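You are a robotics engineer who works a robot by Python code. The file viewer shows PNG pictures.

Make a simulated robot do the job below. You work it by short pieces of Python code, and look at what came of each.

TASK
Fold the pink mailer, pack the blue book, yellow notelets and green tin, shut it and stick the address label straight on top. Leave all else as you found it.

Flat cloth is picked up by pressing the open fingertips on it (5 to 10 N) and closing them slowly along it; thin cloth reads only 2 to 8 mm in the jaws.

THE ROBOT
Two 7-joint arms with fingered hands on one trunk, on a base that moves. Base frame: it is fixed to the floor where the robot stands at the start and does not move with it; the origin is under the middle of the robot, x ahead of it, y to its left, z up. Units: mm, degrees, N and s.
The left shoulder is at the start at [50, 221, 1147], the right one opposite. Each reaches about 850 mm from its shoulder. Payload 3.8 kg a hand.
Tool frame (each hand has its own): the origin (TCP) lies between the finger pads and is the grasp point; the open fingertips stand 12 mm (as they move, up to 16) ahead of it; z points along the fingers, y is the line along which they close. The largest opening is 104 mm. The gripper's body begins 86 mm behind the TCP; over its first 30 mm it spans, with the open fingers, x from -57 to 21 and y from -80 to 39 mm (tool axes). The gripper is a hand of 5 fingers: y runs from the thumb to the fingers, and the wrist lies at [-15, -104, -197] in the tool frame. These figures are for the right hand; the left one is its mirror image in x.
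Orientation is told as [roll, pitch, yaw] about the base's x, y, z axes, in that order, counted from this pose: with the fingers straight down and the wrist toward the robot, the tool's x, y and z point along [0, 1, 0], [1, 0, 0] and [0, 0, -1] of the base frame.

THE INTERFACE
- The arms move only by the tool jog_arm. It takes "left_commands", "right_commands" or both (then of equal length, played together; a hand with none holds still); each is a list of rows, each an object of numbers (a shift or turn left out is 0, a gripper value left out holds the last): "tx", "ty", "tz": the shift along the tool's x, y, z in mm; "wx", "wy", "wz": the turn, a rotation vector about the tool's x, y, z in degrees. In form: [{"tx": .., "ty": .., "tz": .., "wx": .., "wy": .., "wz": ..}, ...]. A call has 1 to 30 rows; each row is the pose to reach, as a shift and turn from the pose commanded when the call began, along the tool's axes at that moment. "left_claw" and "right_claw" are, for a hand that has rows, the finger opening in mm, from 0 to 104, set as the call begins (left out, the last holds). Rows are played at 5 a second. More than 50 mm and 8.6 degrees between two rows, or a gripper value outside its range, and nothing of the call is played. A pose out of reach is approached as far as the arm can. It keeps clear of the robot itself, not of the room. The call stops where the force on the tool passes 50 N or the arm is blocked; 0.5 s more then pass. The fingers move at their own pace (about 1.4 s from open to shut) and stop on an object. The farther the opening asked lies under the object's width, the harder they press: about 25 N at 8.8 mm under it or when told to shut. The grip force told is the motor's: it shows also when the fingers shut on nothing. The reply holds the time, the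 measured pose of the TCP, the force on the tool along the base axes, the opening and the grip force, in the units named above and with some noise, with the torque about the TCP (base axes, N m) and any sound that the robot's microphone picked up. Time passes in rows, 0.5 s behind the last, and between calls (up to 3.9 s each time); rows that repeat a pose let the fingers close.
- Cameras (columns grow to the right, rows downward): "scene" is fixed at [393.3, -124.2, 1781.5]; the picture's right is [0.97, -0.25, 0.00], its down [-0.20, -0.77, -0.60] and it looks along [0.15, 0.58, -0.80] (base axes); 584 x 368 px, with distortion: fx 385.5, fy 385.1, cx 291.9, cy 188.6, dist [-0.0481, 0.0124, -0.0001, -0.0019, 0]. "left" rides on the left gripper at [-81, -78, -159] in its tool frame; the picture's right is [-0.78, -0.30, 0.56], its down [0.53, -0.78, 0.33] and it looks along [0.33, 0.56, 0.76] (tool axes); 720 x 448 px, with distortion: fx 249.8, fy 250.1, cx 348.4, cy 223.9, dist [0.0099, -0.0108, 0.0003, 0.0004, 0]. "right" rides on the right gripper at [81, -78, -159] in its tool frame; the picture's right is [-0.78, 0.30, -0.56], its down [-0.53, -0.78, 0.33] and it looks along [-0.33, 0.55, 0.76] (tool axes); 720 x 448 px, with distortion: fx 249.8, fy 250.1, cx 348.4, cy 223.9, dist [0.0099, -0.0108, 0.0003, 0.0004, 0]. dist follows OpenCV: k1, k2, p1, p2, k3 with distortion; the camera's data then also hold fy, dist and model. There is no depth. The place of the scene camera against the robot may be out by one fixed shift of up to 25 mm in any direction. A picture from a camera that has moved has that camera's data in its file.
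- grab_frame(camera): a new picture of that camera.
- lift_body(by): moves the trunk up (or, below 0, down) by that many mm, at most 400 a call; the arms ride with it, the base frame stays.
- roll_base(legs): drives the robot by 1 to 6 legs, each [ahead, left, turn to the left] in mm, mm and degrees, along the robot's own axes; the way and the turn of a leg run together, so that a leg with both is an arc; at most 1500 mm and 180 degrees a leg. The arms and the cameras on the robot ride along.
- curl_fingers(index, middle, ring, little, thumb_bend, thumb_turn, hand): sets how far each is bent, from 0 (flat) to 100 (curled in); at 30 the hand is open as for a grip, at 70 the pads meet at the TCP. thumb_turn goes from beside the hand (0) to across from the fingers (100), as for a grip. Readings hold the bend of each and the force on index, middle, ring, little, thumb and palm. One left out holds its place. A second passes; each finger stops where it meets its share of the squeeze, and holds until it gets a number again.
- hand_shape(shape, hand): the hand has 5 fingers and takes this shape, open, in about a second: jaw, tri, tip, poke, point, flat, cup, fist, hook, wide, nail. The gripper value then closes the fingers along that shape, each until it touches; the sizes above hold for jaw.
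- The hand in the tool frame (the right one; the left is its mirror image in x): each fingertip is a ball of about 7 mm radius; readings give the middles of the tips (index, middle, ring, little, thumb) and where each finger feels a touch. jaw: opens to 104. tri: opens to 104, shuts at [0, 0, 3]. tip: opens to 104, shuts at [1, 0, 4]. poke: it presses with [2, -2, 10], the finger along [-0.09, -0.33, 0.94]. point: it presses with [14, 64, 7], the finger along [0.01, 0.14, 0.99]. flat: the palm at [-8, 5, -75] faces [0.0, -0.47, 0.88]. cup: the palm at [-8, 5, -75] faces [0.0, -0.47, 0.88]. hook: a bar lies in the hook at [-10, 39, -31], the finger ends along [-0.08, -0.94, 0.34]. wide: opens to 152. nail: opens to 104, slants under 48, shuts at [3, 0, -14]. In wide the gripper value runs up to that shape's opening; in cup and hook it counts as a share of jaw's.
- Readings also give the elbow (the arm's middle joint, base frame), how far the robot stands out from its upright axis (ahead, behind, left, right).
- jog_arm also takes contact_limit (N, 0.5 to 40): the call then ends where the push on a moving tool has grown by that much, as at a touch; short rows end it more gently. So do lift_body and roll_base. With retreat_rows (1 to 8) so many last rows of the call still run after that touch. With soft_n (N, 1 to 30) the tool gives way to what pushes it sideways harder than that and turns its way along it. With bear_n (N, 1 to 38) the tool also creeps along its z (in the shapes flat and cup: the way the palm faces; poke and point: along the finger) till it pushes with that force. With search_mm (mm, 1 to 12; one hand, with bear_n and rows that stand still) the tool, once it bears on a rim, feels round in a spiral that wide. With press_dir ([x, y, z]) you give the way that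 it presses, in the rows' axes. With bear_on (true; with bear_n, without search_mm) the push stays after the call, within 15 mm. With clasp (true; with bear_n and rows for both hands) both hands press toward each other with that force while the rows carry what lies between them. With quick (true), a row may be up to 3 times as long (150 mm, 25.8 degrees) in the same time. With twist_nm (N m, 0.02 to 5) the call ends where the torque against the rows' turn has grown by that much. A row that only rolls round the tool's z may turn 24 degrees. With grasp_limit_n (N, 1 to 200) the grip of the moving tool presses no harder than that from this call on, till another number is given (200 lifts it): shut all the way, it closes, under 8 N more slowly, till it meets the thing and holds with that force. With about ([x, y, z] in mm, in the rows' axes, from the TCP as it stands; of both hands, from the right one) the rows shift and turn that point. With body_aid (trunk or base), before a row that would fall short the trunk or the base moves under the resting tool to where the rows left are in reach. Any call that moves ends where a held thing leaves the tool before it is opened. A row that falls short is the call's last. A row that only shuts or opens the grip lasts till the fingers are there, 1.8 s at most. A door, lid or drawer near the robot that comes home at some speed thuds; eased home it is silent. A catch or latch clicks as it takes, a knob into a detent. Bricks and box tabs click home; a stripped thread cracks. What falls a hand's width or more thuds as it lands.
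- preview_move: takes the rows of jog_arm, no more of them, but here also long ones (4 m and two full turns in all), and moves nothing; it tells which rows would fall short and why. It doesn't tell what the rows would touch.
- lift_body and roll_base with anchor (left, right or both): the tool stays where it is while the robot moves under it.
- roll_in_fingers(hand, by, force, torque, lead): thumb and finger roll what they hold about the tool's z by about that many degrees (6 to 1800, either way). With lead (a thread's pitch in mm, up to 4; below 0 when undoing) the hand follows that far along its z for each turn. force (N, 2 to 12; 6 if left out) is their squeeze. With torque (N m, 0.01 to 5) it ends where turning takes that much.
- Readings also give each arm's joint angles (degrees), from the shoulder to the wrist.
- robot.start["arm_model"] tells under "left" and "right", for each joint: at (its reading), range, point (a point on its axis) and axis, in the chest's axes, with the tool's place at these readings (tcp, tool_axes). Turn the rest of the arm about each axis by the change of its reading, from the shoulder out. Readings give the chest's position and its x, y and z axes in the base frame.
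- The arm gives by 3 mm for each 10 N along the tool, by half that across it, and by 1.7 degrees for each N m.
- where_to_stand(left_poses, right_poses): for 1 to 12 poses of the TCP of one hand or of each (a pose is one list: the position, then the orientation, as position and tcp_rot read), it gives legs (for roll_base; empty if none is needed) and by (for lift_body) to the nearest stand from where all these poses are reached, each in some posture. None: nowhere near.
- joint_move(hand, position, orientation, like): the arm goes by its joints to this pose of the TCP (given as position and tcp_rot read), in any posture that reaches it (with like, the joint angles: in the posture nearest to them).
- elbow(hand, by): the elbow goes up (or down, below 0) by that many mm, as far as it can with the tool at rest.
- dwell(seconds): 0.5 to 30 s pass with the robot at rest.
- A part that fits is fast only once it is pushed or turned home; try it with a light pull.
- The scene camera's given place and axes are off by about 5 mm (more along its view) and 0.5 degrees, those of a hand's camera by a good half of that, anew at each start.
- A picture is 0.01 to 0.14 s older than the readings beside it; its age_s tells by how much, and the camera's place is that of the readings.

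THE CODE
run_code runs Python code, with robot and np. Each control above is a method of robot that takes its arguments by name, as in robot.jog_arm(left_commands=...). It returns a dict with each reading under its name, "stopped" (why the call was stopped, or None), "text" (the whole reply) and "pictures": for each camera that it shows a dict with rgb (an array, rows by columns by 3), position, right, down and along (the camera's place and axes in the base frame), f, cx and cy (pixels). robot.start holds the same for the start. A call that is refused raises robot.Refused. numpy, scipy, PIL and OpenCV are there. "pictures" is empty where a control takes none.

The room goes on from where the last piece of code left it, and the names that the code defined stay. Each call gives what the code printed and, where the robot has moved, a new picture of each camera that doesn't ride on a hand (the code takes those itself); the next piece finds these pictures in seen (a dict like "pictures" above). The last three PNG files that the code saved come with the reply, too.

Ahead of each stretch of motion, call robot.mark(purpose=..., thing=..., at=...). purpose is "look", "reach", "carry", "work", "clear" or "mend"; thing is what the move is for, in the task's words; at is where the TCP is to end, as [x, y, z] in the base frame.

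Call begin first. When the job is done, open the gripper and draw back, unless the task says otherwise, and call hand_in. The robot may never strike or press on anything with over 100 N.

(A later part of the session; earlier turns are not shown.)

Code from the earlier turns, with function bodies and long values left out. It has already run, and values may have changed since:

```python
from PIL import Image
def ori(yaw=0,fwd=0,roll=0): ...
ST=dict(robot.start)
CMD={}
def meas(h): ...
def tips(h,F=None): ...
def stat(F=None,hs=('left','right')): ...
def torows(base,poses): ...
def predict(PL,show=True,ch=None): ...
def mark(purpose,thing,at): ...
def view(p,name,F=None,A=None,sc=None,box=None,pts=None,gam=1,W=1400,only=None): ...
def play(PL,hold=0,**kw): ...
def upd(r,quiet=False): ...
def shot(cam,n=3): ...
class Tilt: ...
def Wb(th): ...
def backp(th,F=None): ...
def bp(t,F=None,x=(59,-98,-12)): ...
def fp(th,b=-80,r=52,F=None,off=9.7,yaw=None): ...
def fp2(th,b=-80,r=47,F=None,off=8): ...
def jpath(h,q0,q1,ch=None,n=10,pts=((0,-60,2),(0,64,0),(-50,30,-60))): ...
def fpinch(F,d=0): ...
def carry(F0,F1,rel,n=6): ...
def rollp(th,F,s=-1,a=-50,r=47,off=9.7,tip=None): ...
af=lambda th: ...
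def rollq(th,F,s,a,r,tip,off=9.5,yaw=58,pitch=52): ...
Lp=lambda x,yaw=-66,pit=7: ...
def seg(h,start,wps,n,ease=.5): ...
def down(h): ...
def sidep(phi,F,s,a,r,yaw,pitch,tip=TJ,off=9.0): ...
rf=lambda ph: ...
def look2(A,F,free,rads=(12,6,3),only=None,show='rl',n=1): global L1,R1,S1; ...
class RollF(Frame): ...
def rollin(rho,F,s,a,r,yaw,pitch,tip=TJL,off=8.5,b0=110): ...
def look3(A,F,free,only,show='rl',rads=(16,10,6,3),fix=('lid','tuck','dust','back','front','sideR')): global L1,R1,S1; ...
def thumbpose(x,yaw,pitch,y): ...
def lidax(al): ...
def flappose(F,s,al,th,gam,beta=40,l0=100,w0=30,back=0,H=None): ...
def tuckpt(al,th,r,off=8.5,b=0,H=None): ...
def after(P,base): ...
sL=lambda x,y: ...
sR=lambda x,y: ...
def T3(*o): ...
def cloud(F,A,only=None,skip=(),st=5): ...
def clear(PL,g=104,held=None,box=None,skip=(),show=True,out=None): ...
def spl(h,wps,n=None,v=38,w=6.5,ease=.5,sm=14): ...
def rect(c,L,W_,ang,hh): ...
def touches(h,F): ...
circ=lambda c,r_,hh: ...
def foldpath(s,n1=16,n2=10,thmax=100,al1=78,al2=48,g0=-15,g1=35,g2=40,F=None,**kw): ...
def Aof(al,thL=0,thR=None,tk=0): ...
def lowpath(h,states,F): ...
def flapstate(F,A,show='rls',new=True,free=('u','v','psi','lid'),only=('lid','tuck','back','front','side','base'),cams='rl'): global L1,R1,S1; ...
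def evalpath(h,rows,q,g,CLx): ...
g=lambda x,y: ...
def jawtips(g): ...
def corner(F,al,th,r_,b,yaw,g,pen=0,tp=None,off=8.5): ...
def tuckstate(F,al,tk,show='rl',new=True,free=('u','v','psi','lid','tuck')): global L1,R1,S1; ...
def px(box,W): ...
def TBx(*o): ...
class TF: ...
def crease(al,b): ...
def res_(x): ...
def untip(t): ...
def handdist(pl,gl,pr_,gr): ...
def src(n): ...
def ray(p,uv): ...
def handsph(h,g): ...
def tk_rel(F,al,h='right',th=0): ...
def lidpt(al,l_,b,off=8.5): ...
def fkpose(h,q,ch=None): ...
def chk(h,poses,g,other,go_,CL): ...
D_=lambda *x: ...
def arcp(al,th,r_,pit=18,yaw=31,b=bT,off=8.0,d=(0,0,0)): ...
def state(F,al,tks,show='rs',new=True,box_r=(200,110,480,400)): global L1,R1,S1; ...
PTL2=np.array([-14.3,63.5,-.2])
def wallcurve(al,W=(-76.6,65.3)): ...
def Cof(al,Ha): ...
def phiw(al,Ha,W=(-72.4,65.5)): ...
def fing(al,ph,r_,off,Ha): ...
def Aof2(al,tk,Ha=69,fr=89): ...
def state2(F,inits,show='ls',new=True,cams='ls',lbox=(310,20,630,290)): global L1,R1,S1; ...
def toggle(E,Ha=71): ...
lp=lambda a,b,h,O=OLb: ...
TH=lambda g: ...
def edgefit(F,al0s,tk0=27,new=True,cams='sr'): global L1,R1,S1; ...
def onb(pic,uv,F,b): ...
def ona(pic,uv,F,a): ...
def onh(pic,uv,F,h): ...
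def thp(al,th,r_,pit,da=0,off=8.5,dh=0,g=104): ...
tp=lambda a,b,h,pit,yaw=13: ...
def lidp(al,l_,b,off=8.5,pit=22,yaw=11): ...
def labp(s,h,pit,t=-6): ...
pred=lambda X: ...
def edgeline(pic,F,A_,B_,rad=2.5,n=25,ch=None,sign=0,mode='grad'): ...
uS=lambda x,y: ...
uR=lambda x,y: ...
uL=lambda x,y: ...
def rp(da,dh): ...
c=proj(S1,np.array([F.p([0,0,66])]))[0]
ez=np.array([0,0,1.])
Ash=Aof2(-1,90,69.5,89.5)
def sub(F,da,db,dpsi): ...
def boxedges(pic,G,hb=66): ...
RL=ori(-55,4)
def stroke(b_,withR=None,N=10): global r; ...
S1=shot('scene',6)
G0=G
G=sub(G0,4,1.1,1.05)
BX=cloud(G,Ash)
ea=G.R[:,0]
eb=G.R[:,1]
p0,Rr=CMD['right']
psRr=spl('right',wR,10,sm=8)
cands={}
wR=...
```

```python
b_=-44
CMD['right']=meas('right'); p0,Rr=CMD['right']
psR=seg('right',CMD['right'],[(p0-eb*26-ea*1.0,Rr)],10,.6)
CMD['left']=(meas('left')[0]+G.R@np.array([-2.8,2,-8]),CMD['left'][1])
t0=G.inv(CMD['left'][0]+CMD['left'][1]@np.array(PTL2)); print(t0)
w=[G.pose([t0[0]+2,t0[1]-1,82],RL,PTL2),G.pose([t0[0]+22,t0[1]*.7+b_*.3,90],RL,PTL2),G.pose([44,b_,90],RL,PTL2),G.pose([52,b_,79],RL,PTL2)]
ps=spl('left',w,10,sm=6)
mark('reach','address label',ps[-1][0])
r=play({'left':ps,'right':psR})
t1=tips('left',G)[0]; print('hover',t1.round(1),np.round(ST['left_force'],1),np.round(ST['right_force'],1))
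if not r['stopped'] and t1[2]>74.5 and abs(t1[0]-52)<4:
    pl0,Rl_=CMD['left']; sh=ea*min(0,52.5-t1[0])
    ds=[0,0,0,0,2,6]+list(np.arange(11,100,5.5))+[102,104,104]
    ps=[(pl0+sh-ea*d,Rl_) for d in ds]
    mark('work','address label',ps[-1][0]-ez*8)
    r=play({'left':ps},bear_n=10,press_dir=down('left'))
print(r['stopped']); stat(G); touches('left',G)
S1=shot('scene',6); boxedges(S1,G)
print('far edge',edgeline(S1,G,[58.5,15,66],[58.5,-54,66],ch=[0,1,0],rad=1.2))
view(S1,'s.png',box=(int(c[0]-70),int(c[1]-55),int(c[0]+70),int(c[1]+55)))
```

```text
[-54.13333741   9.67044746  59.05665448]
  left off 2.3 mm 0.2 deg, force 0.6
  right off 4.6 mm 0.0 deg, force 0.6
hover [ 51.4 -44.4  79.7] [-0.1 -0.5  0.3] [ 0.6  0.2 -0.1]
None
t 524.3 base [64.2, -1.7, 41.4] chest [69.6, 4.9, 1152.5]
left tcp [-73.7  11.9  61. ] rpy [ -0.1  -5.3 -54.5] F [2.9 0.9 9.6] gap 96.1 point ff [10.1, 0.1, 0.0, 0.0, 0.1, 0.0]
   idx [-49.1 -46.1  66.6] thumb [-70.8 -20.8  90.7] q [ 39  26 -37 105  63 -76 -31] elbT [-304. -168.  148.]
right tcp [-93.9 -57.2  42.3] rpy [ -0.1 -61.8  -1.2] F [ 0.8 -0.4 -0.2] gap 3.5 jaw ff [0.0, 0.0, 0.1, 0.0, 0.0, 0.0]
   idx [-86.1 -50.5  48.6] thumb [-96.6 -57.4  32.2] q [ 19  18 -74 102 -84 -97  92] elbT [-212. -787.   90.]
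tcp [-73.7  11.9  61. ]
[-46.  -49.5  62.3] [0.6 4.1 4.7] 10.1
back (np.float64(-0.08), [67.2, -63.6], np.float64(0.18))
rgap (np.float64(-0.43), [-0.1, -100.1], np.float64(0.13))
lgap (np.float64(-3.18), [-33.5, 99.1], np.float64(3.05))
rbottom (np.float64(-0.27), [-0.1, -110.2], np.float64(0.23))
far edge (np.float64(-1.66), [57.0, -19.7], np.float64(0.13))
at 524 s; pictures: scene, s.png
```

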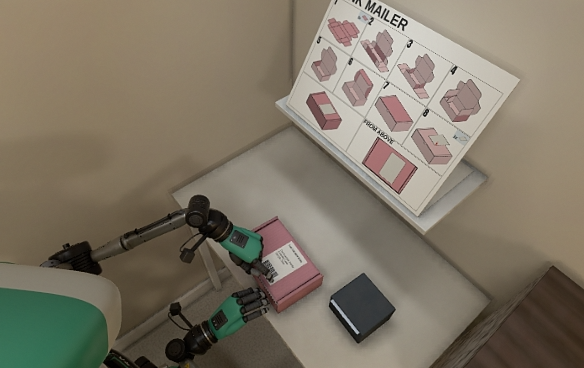

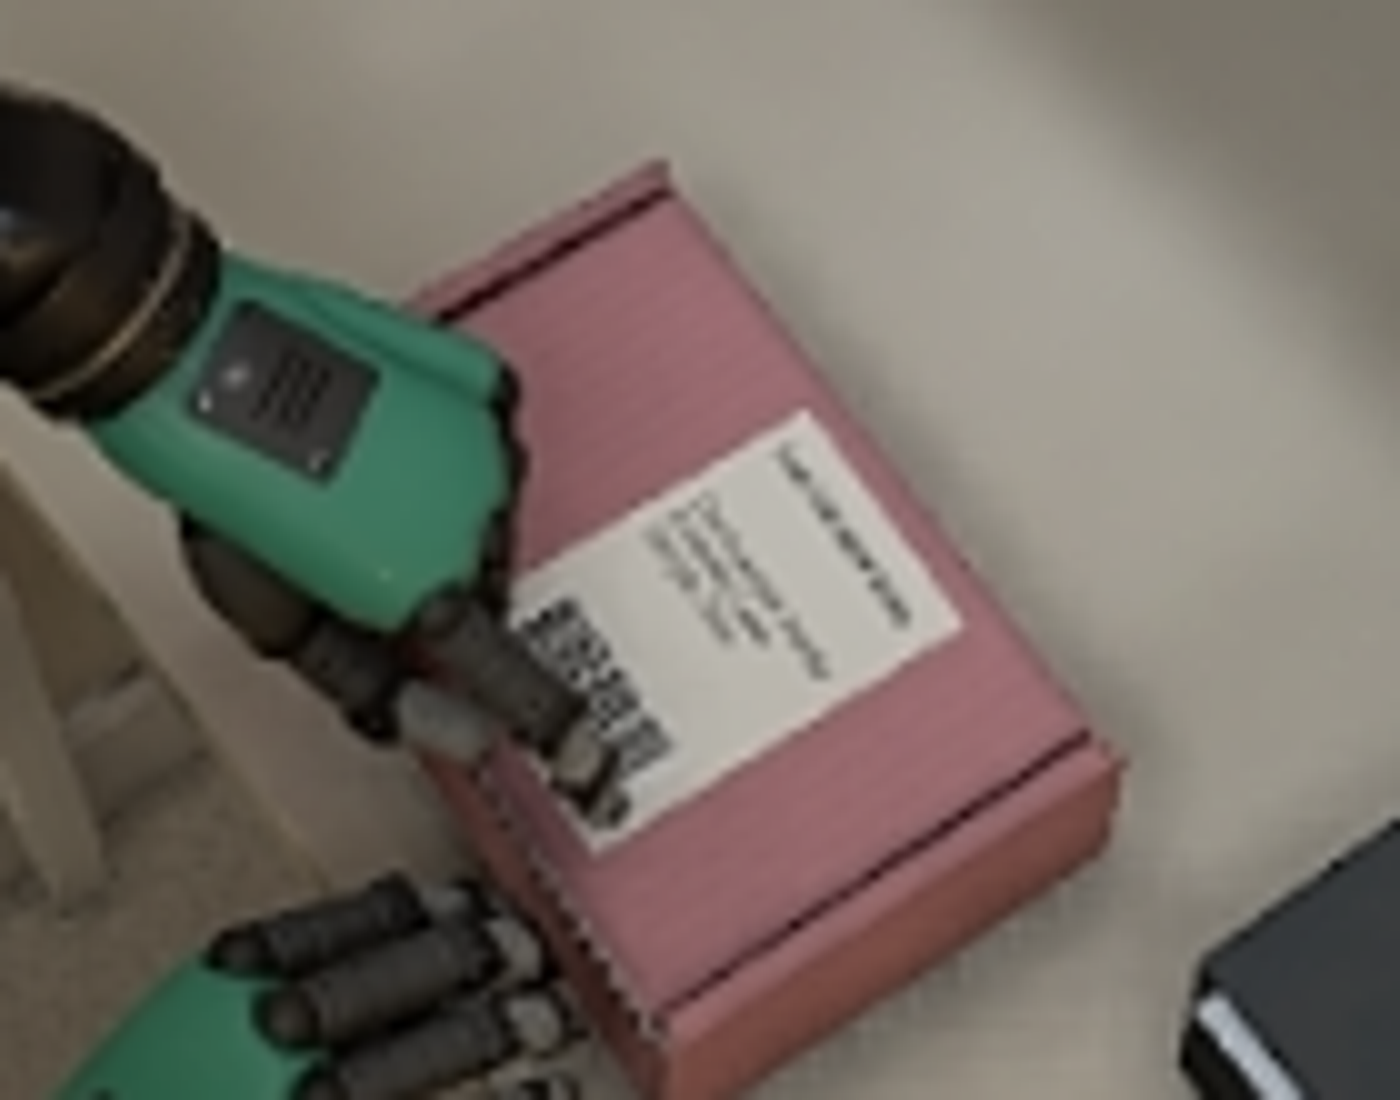

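```python
G=sub(G,-1.8,0.2,-0.45); BX=cloud(G,Ash); ea=G.R[:,0]; eb=G.R[:,1]
CMD['right']=meas('right'); p0,Rr=CMD['right']
wR=[(p0-ea*18+ez*24,Rr),G.pose([-116,-72,120],ori(0,60,0)),G.pose([-116,-95,195],ori(0,58,0))]
psR=spl('right',wR,10,sm=8,ease=.3)
CMD['left']=(meas('left')[0]+G.R@np.array([-2.8,2,-8]),CMD['left'][1])
t0=G.inv(CMD['left'][0]+CMD['left'][1]@np.array(PTL2))
wL=[G.pose([t0[0]+2,t0[1],t0[2]+35],RL,PTL2),G.pose([-45,20,150],ori(-45,15),PTL2),G.pose([-35,95,200],ori(-30,30),PTL2)]
psL=spl('left',wL,10,sm=8,ease=.3)
predict({'left':psL,'right':psR})
clear({'left':psL[1:]},'pt',box=BX); clear({'left':psL[-1:]},104,box=BX)
for i,p in enumerate(psR):
    g=min(104,4+15*(i+1)); S=handsph('right',g); X=G.inv(p[0]+S[:,:3]@p[1].T)
    d=np.linalg.norm(np.maximum(0,np.maximum(np.array([-71,-111,0])-X,X-np.array([70,111,68]))),axis=1)-S[:,3]
    print(i,g,'box',d.min().round(),'low',(X[:,2]-S[:,3]).min().round(),'hands',handdist(psL[i],'pt',p,g))
print(handdist(psL[-1],104,psR[-1],104))
print(robot.preview_move(left_commands=torows(CMD['left'],psL),right_commands=torows(CMD['right'],psR))['text'][:300])
```

```text
pred left 10 rows; err 0.0 q [ 20  37  -7 119  73 -58 -27] elb [-400. -135.  143.] elb v -166.0 -132.0 wr v max -156.0 wr [-104. -156.  287.]
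pred right 10 rows; err 0.0 q [ 19  22 -71 135 -81 -99  63] elb [-206. -805.   94.] elb v -807.0 -788.0 wr v max -460.0 wr [-239. -499.  211.]
pred left 9 rows; err 0.0 q [ 20  37  -7 119  73 -58 -27] elb [-400. -135.  143.] elb v -162.0 -132.0 wr v max -156.0 wr [-104. -156.  287.]
left {'lid': (24, 0, 0), 'front': (37, 0, 18)} maxdq 5.0
pred left 1 rows; err 0.0 q [ 21  39  -9 119  74 -56 -26] elb [-403. -126.  152.] elb v -126.0 -126.0 wr v max -156.0 wr [-104. -156.  287.]
Traceback (most recent call last):
  File "code305", line 10, in <module>
    clear({'left':psL[1:]},'pt',box=BX); clear({'left':psL[-1:]},104,box=BX)
                                         ~~~~~^^^^^^^^^^^^^^^^^^^^^^^^^^^^^^
  File "code160", line 44, in clear
    print(h,{n:tuple(int(z) for z in v) for n,v in best.items() if v[0]<45},'maxdq',np.abs(np.diff(Q,axis=0)).max().round())
                                                                                    ~~~~~~~~~~~~~~~~~~~~~~~~~~~~~^^
ValueError: zero-size array to reduction operation maximum which has no identity
at 524 s; pictures: none, as the robot has not moved
```

```python
wL=[G.pose([t0[0]+2,t0[1],t0[2]+35],RL,PTL2),G.pose([-38,5,150],ori(-44,15),PTL2),G.pose([-15,60,205],ori(-26,28),PTL2)]
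psL=spl('left',wL,10,sm=8,ease=.3)
clear({'left':psL[1:]},'pt',box=BX); clear({'left':psL[-2:]},104,box=BX)
for i,p in enumerate(psR):
    g=min(104,4+15*(i+1)); S=handsph('right',g); X=G.inv(p[0]+S[:,:3]@p[1].T)
    d=np.linalg.norm(np.maximum(0,np.maximum(np.array([-71,-111,0])-X,X-np.array([70,111,68]))),axis=1)-S[:,3]
    print(i,g,'box',d.min().round(),'low',(X[:,2]-S[:,3]).min().round(),'hands',handdist(psL[i],'pt',p,g))
print(handdist(psL[-1],104,psR[-1],104))
print(robot.preview_move(left_commands=torows(CMD['left'],psL),right_commands=torows(CMD['right'],psR))['text'][:300])
```

```text
pred left 9 rows; err 0.0 q [ 25  33 -14 122  59 -60 -14] elb [-376. -146.  139.] elb v -163.0 -142.0 wr v max -207.0 wr [ -95. -207.  300.]
left {'lid': (25, 0, 0), 'front': (38, 0, 18)} maxdq 4.0
pred left 2 rows; err 0.0 q [ 25  35 -15 122  59 -58 -13] elb [-377. -140.  143.] elb v -140.0 -138.0 wr v max -207.0 wr [ -95. -207.  300.]
left {} maxdq 2.0
0 19 box 10.0 low 9.0 hands 26.0
1 34 box 19.0 low 22.0 hands 33.0
2 49 box 37.0 low 39.0 hands 42.0
3 64 box 52.0 low 56.0 hands 55.0
4 79 box 58.0 low 67.0 hands 72.0
5 94 box 65.0 low 79.0 hands 89.0
6 104 box 72.0 low 92.0 hands 99.0
7 104 box 81.0 low 109.0 hands 91.0
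8 104 box 90.0 low 123.0 hands 86.0
9 104 box 98.0 low 136.0 hands 83.0
83.0
every row is in reach
left fingertips at the last pose, as now bent (base frame): [[440.0, 380.0, 987.0], [356.0, 413.0, 1005.0], [353.0, 429.0, 1010.0], [352.0, 441.0, 1013.0], [400.0, 381.0, 997.0]]
right fingertips at the last pose, as now bent (base frame): [[406.0, 207.0, 981.0], [411.0, 191.0,
at 524 s; pictures: scene
```

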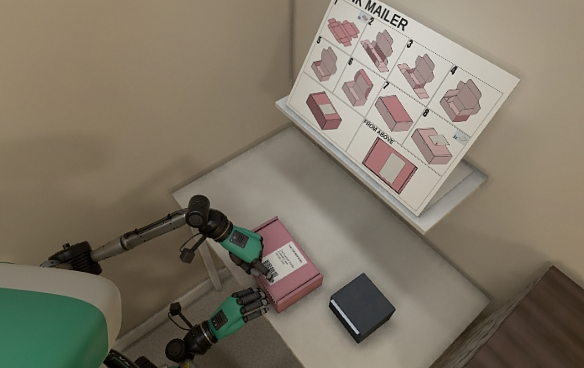

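```python
mark('clear','pink mailer',psL[-1][0])
r=play({'left':psL,'right':psR},right_claw=104)
print(r['stopped'])
if not r['stopped']: r=upd(robot.hand_shape(shape='jaw',hand='left'))
stat(G)
S1=shot('scene',8); L1=shot('left'); R1=shot('right'); boxedges(S1,G)
for n,A_,B_ in [('far',[58.5,15,66],[58.5,-54,66]),('right',[55,-57,66],[-52,-56,64]),('left',[55,19.5,66],[-52,21,64]),('near',[-57,16,64],[-57,-52,64])]:
    print(n,edgeline(S1,G,A_,B_,ch=[0,1,0],rad=1.2))
view(S1,'s.png',box=(int(c[0]-70),int(c[1]-55),int(c[0]+70),int(c[1]+55)))
view(L1,'l.png'); view(R1,'r.png',gam=.8)
```

```text
left off 4.9 mm 0.2 deg, force 0.9
  right off 2.1 mm 0.4 deg, force 1.3
None
t 527.6 base [64.2, -1.7, 41.4] chest [70.1, 5.3, 1151.8]
left tcp [-59.4  95.8 179.5] rpy [ -0.1 -28.  -25.9] F [0.6 0.2 0.2] gap 93.8 jaw ff [0.0, 0.0, 0.0, 0.0, 0.1, 0.1]
   idx [-13.8  66.8 204.1] thumb [-103.8  116.2  151.2] q [ 25  33 -14 122  58 -60 -13] elbT [-373. -146.  136.]
right tcp [-114.1  -94.7  193.8] rpy [  0.3 -58.1   0.1] F [-0.4  0.7 -0.1] gap 98.5 jaw ff [0.1, 0.1, 0.1, 0.1, 0.1, 0.0]
   idx [-81.  -88.4 241.2] thumb [-143.   -94.3  142.9] q [ 19  23 -71 135 -80 -99  63] elbT [-204. -807.   93.]
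back (np.float64(0.44), [69.6, -63.4], np.float64(0.2))
rgap (np.float64(0.02), [-0.1, -100.3], np.float64(0.15))
lgap (np.float64(-0.26), [-33.4, 100.3], np.float64(0.11))
rbottom (np.float64(0.12), [2.5, -110.4], np.float64(0.23))
far (np.float64(-1.3), [58.9, -19.4], np.float64(0.15))
right (np.float64(-0.76), [7.8, -56.8], np.float64(0.2))
left (np.float64(-0.77), [1.5, 20.3], np.float64(0.16))
near (np.float64(2.13), [-56.0, -17.1], np.float64(1.19))
at 528 s; pictures: scene, s.png, l.png, r.png
```

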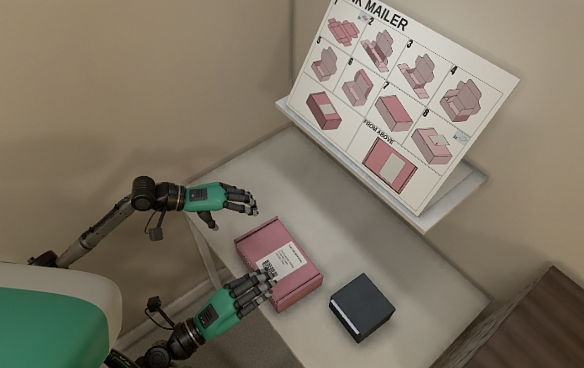

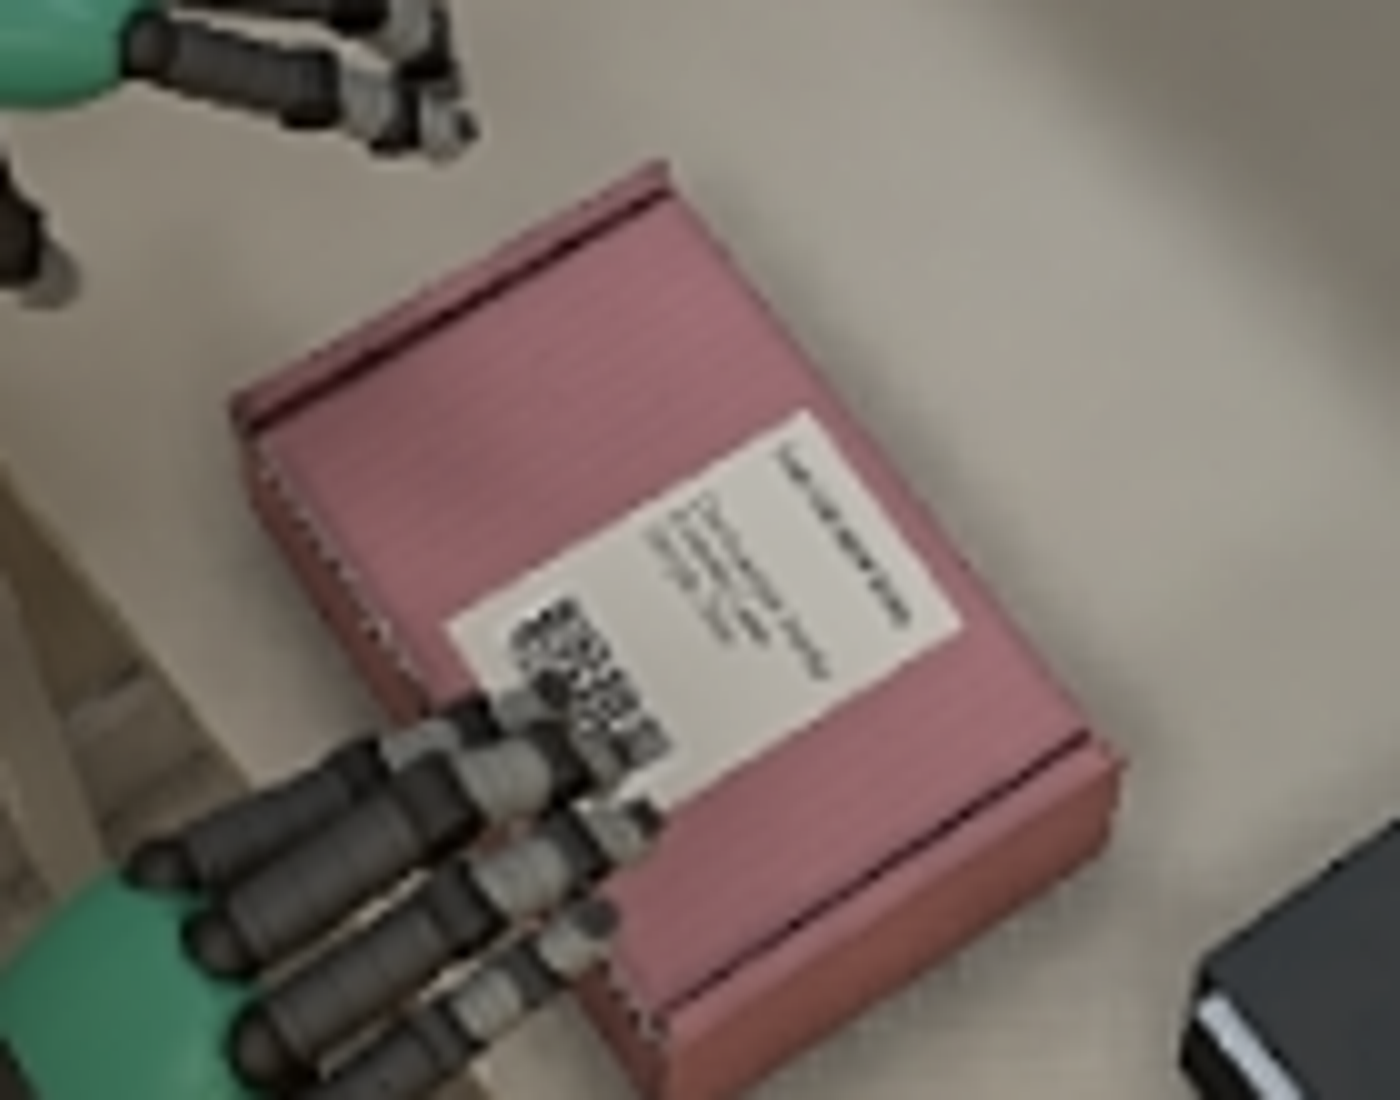

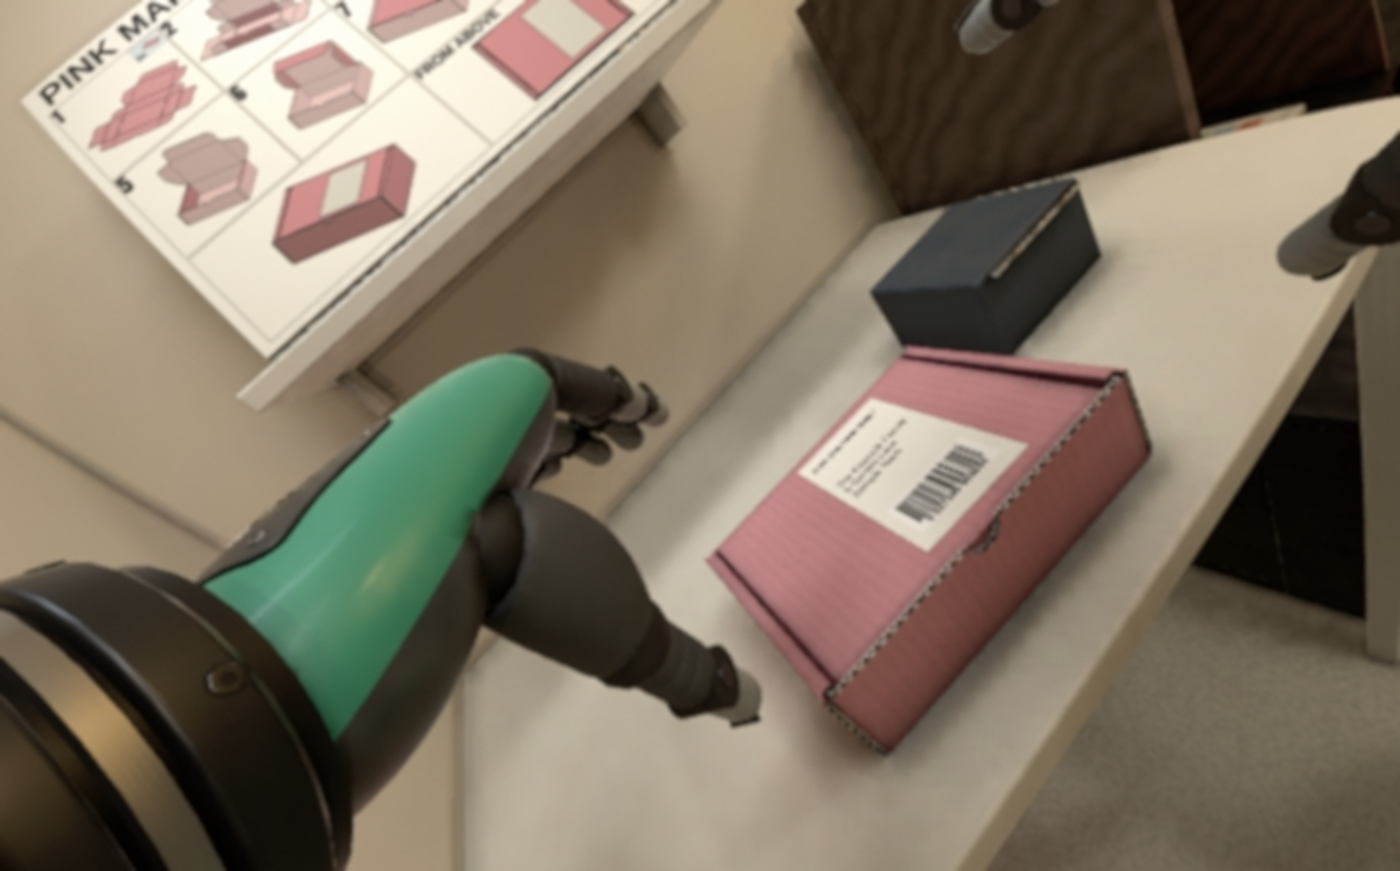

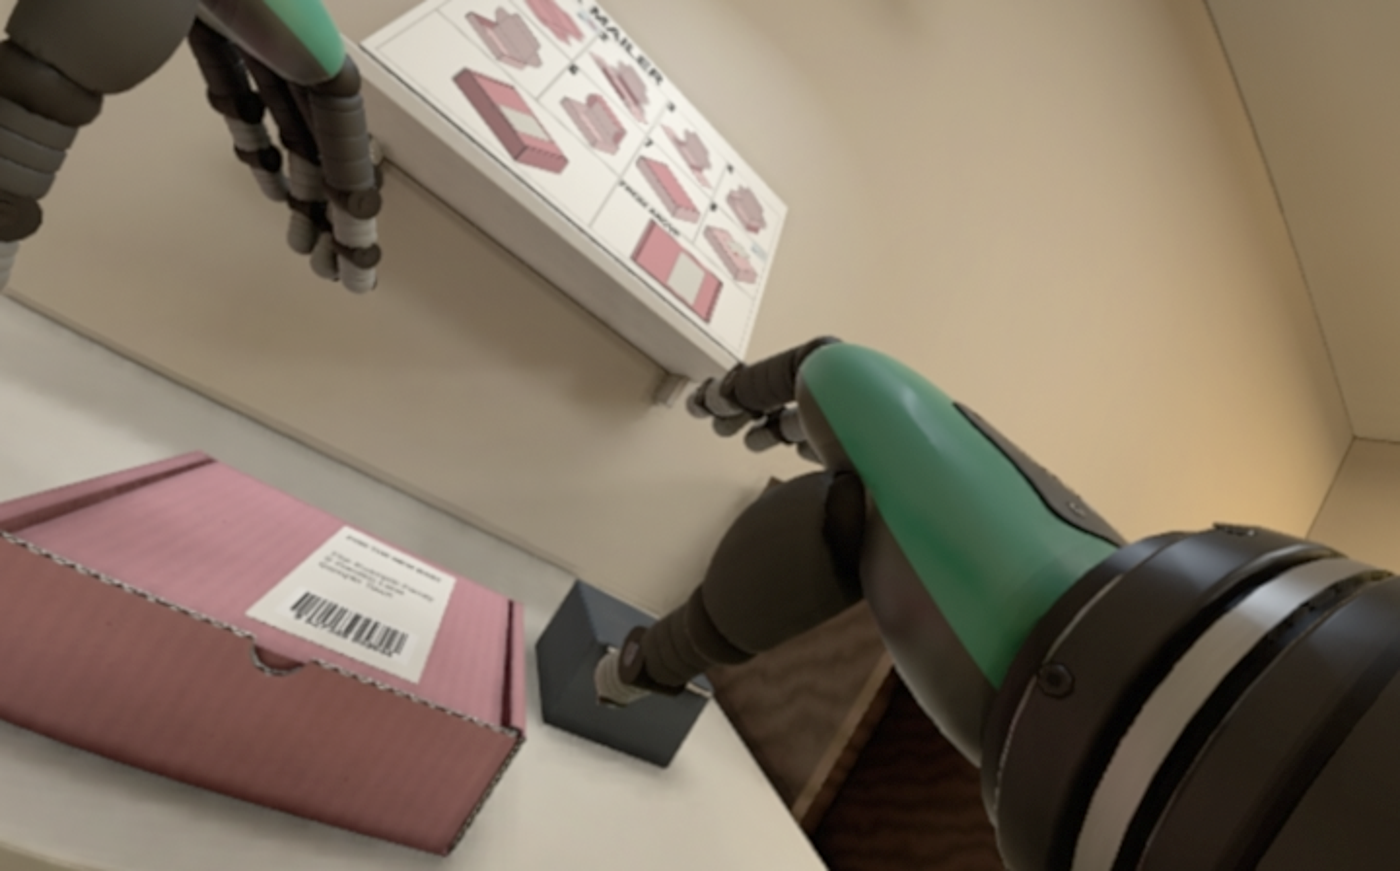

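```python
view(L1,'l.png',box=(350,165,610,395)); view(R1,'r.png',box=(0,220,290,448),gam=.8)
a0=robot.start['pictures']['scene']['rgb']
Image.fromarray(np.concatenate([a0,S1['rgb']],0)).resize((1022,1288),Image.BICUBIC).save('s.png')
```

```text
at 528 s; pictures: l.png, r.png, s.png
```

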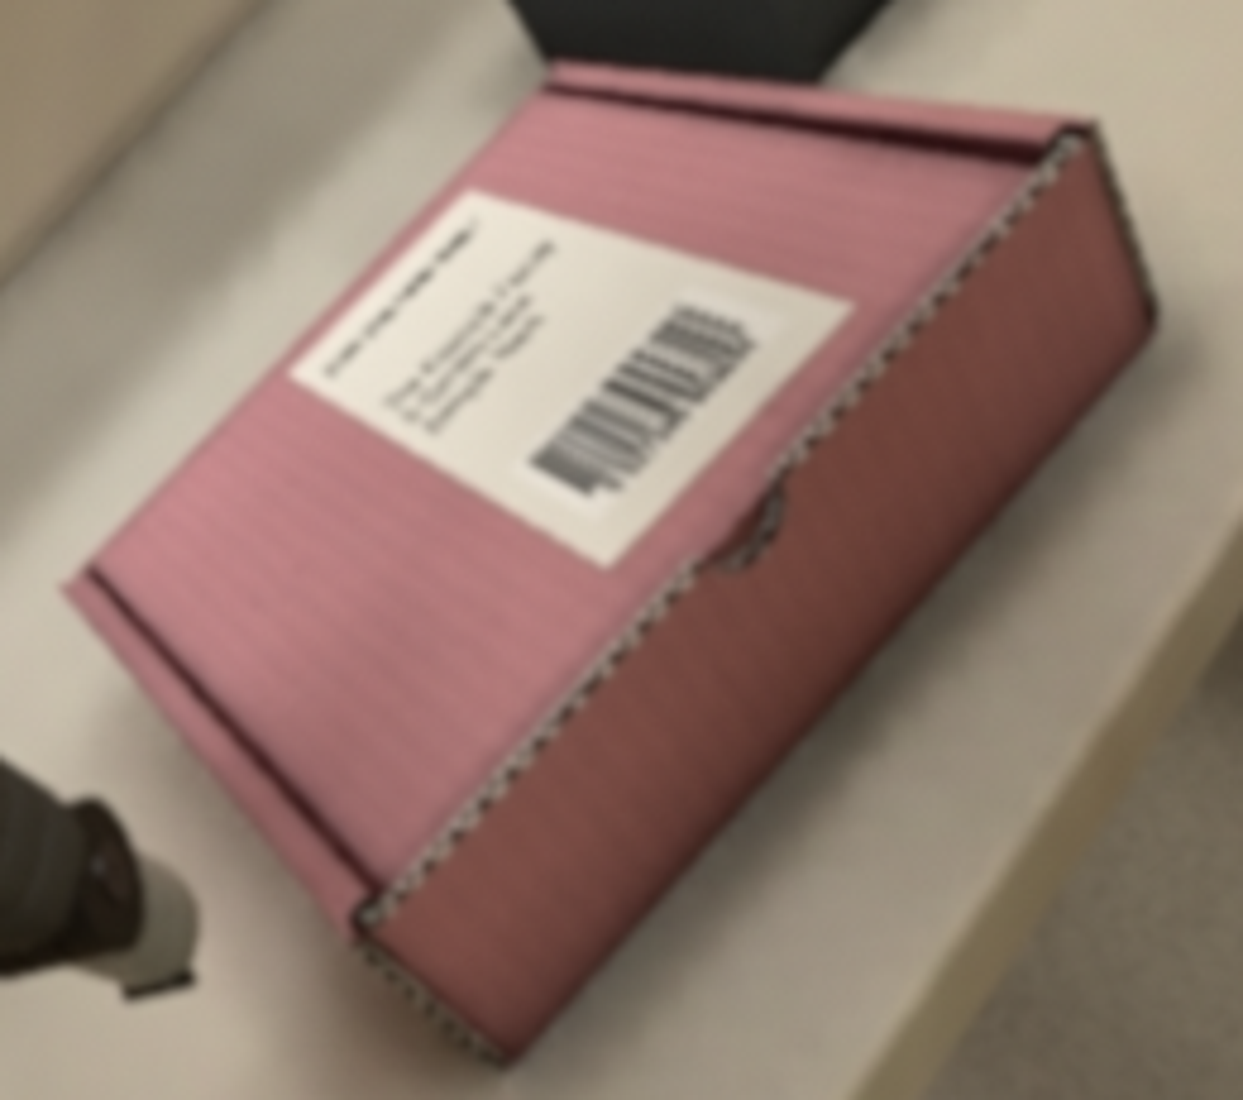

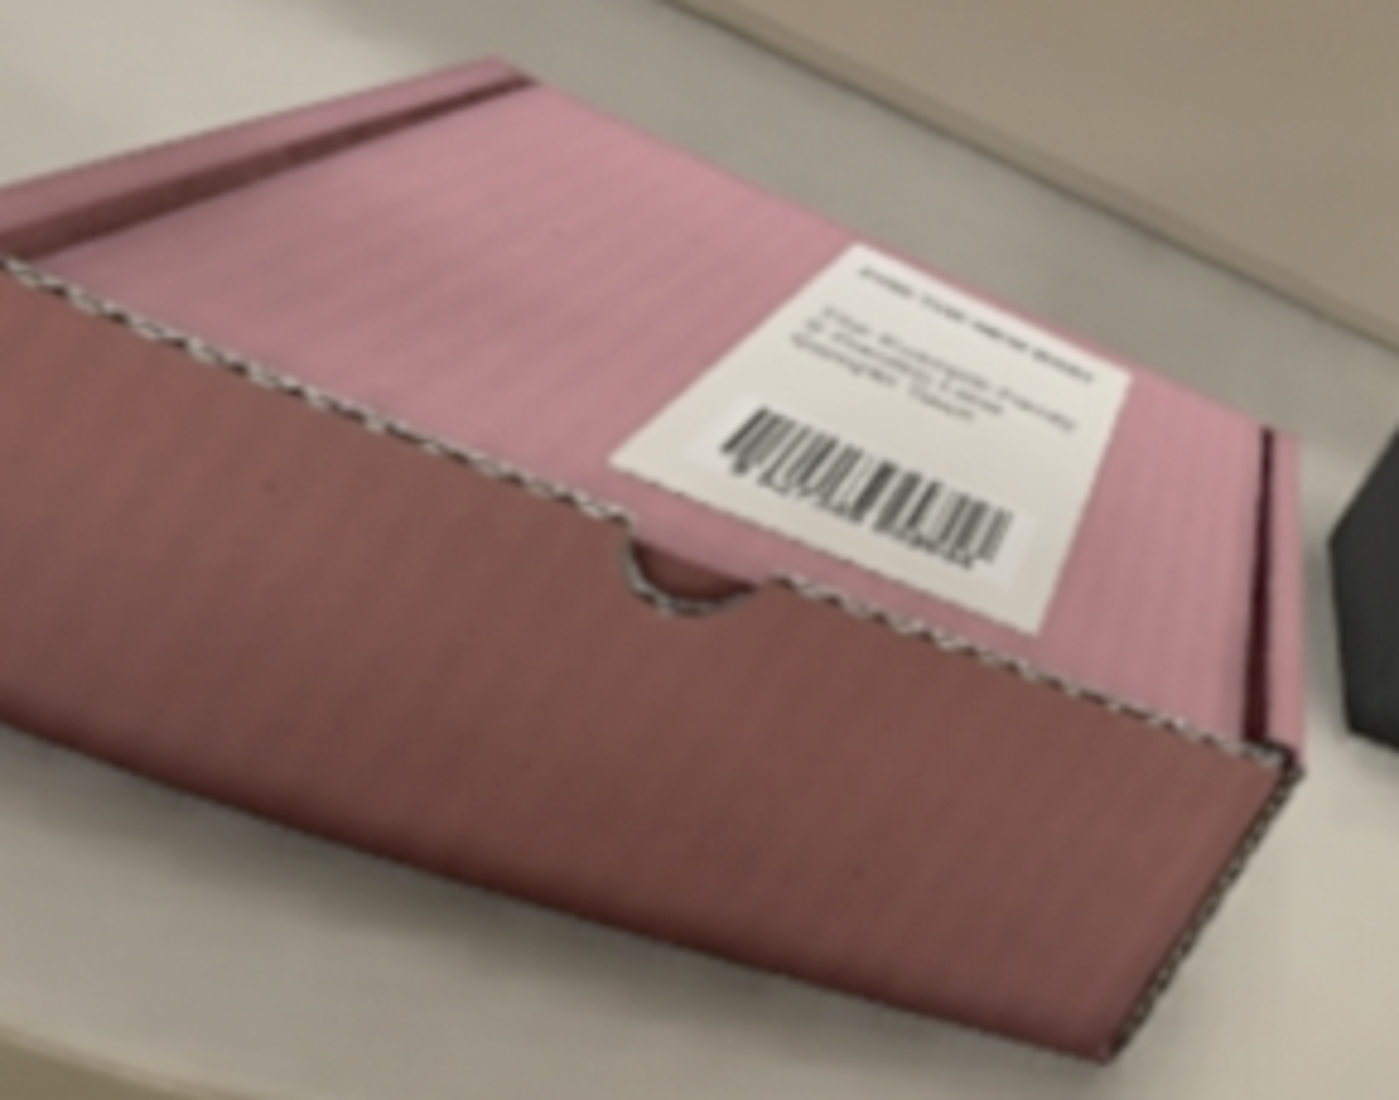

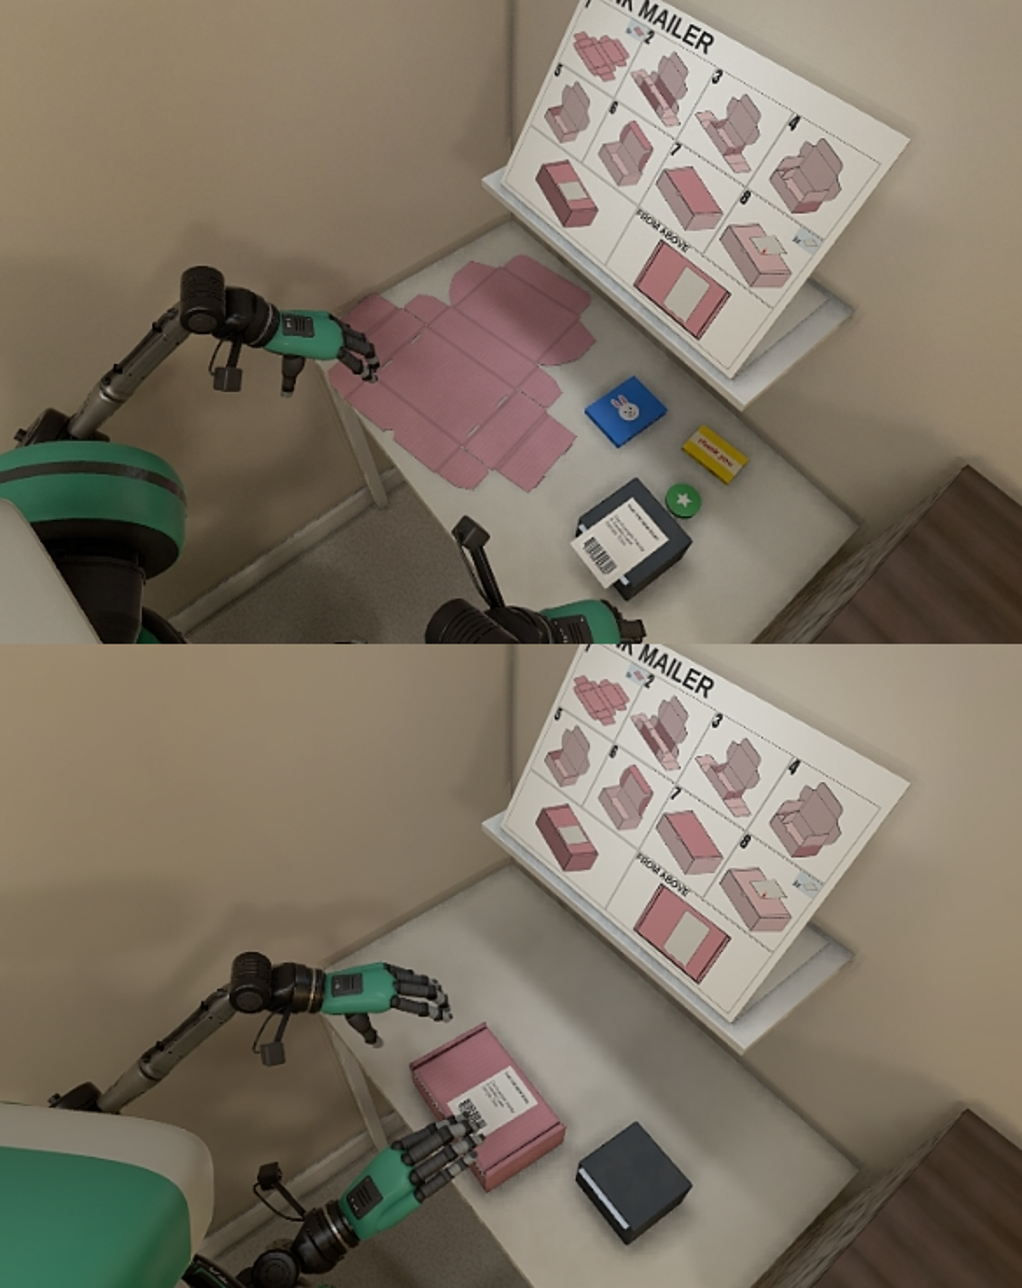

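Request:
hand_in()

```text
Handed in.
```

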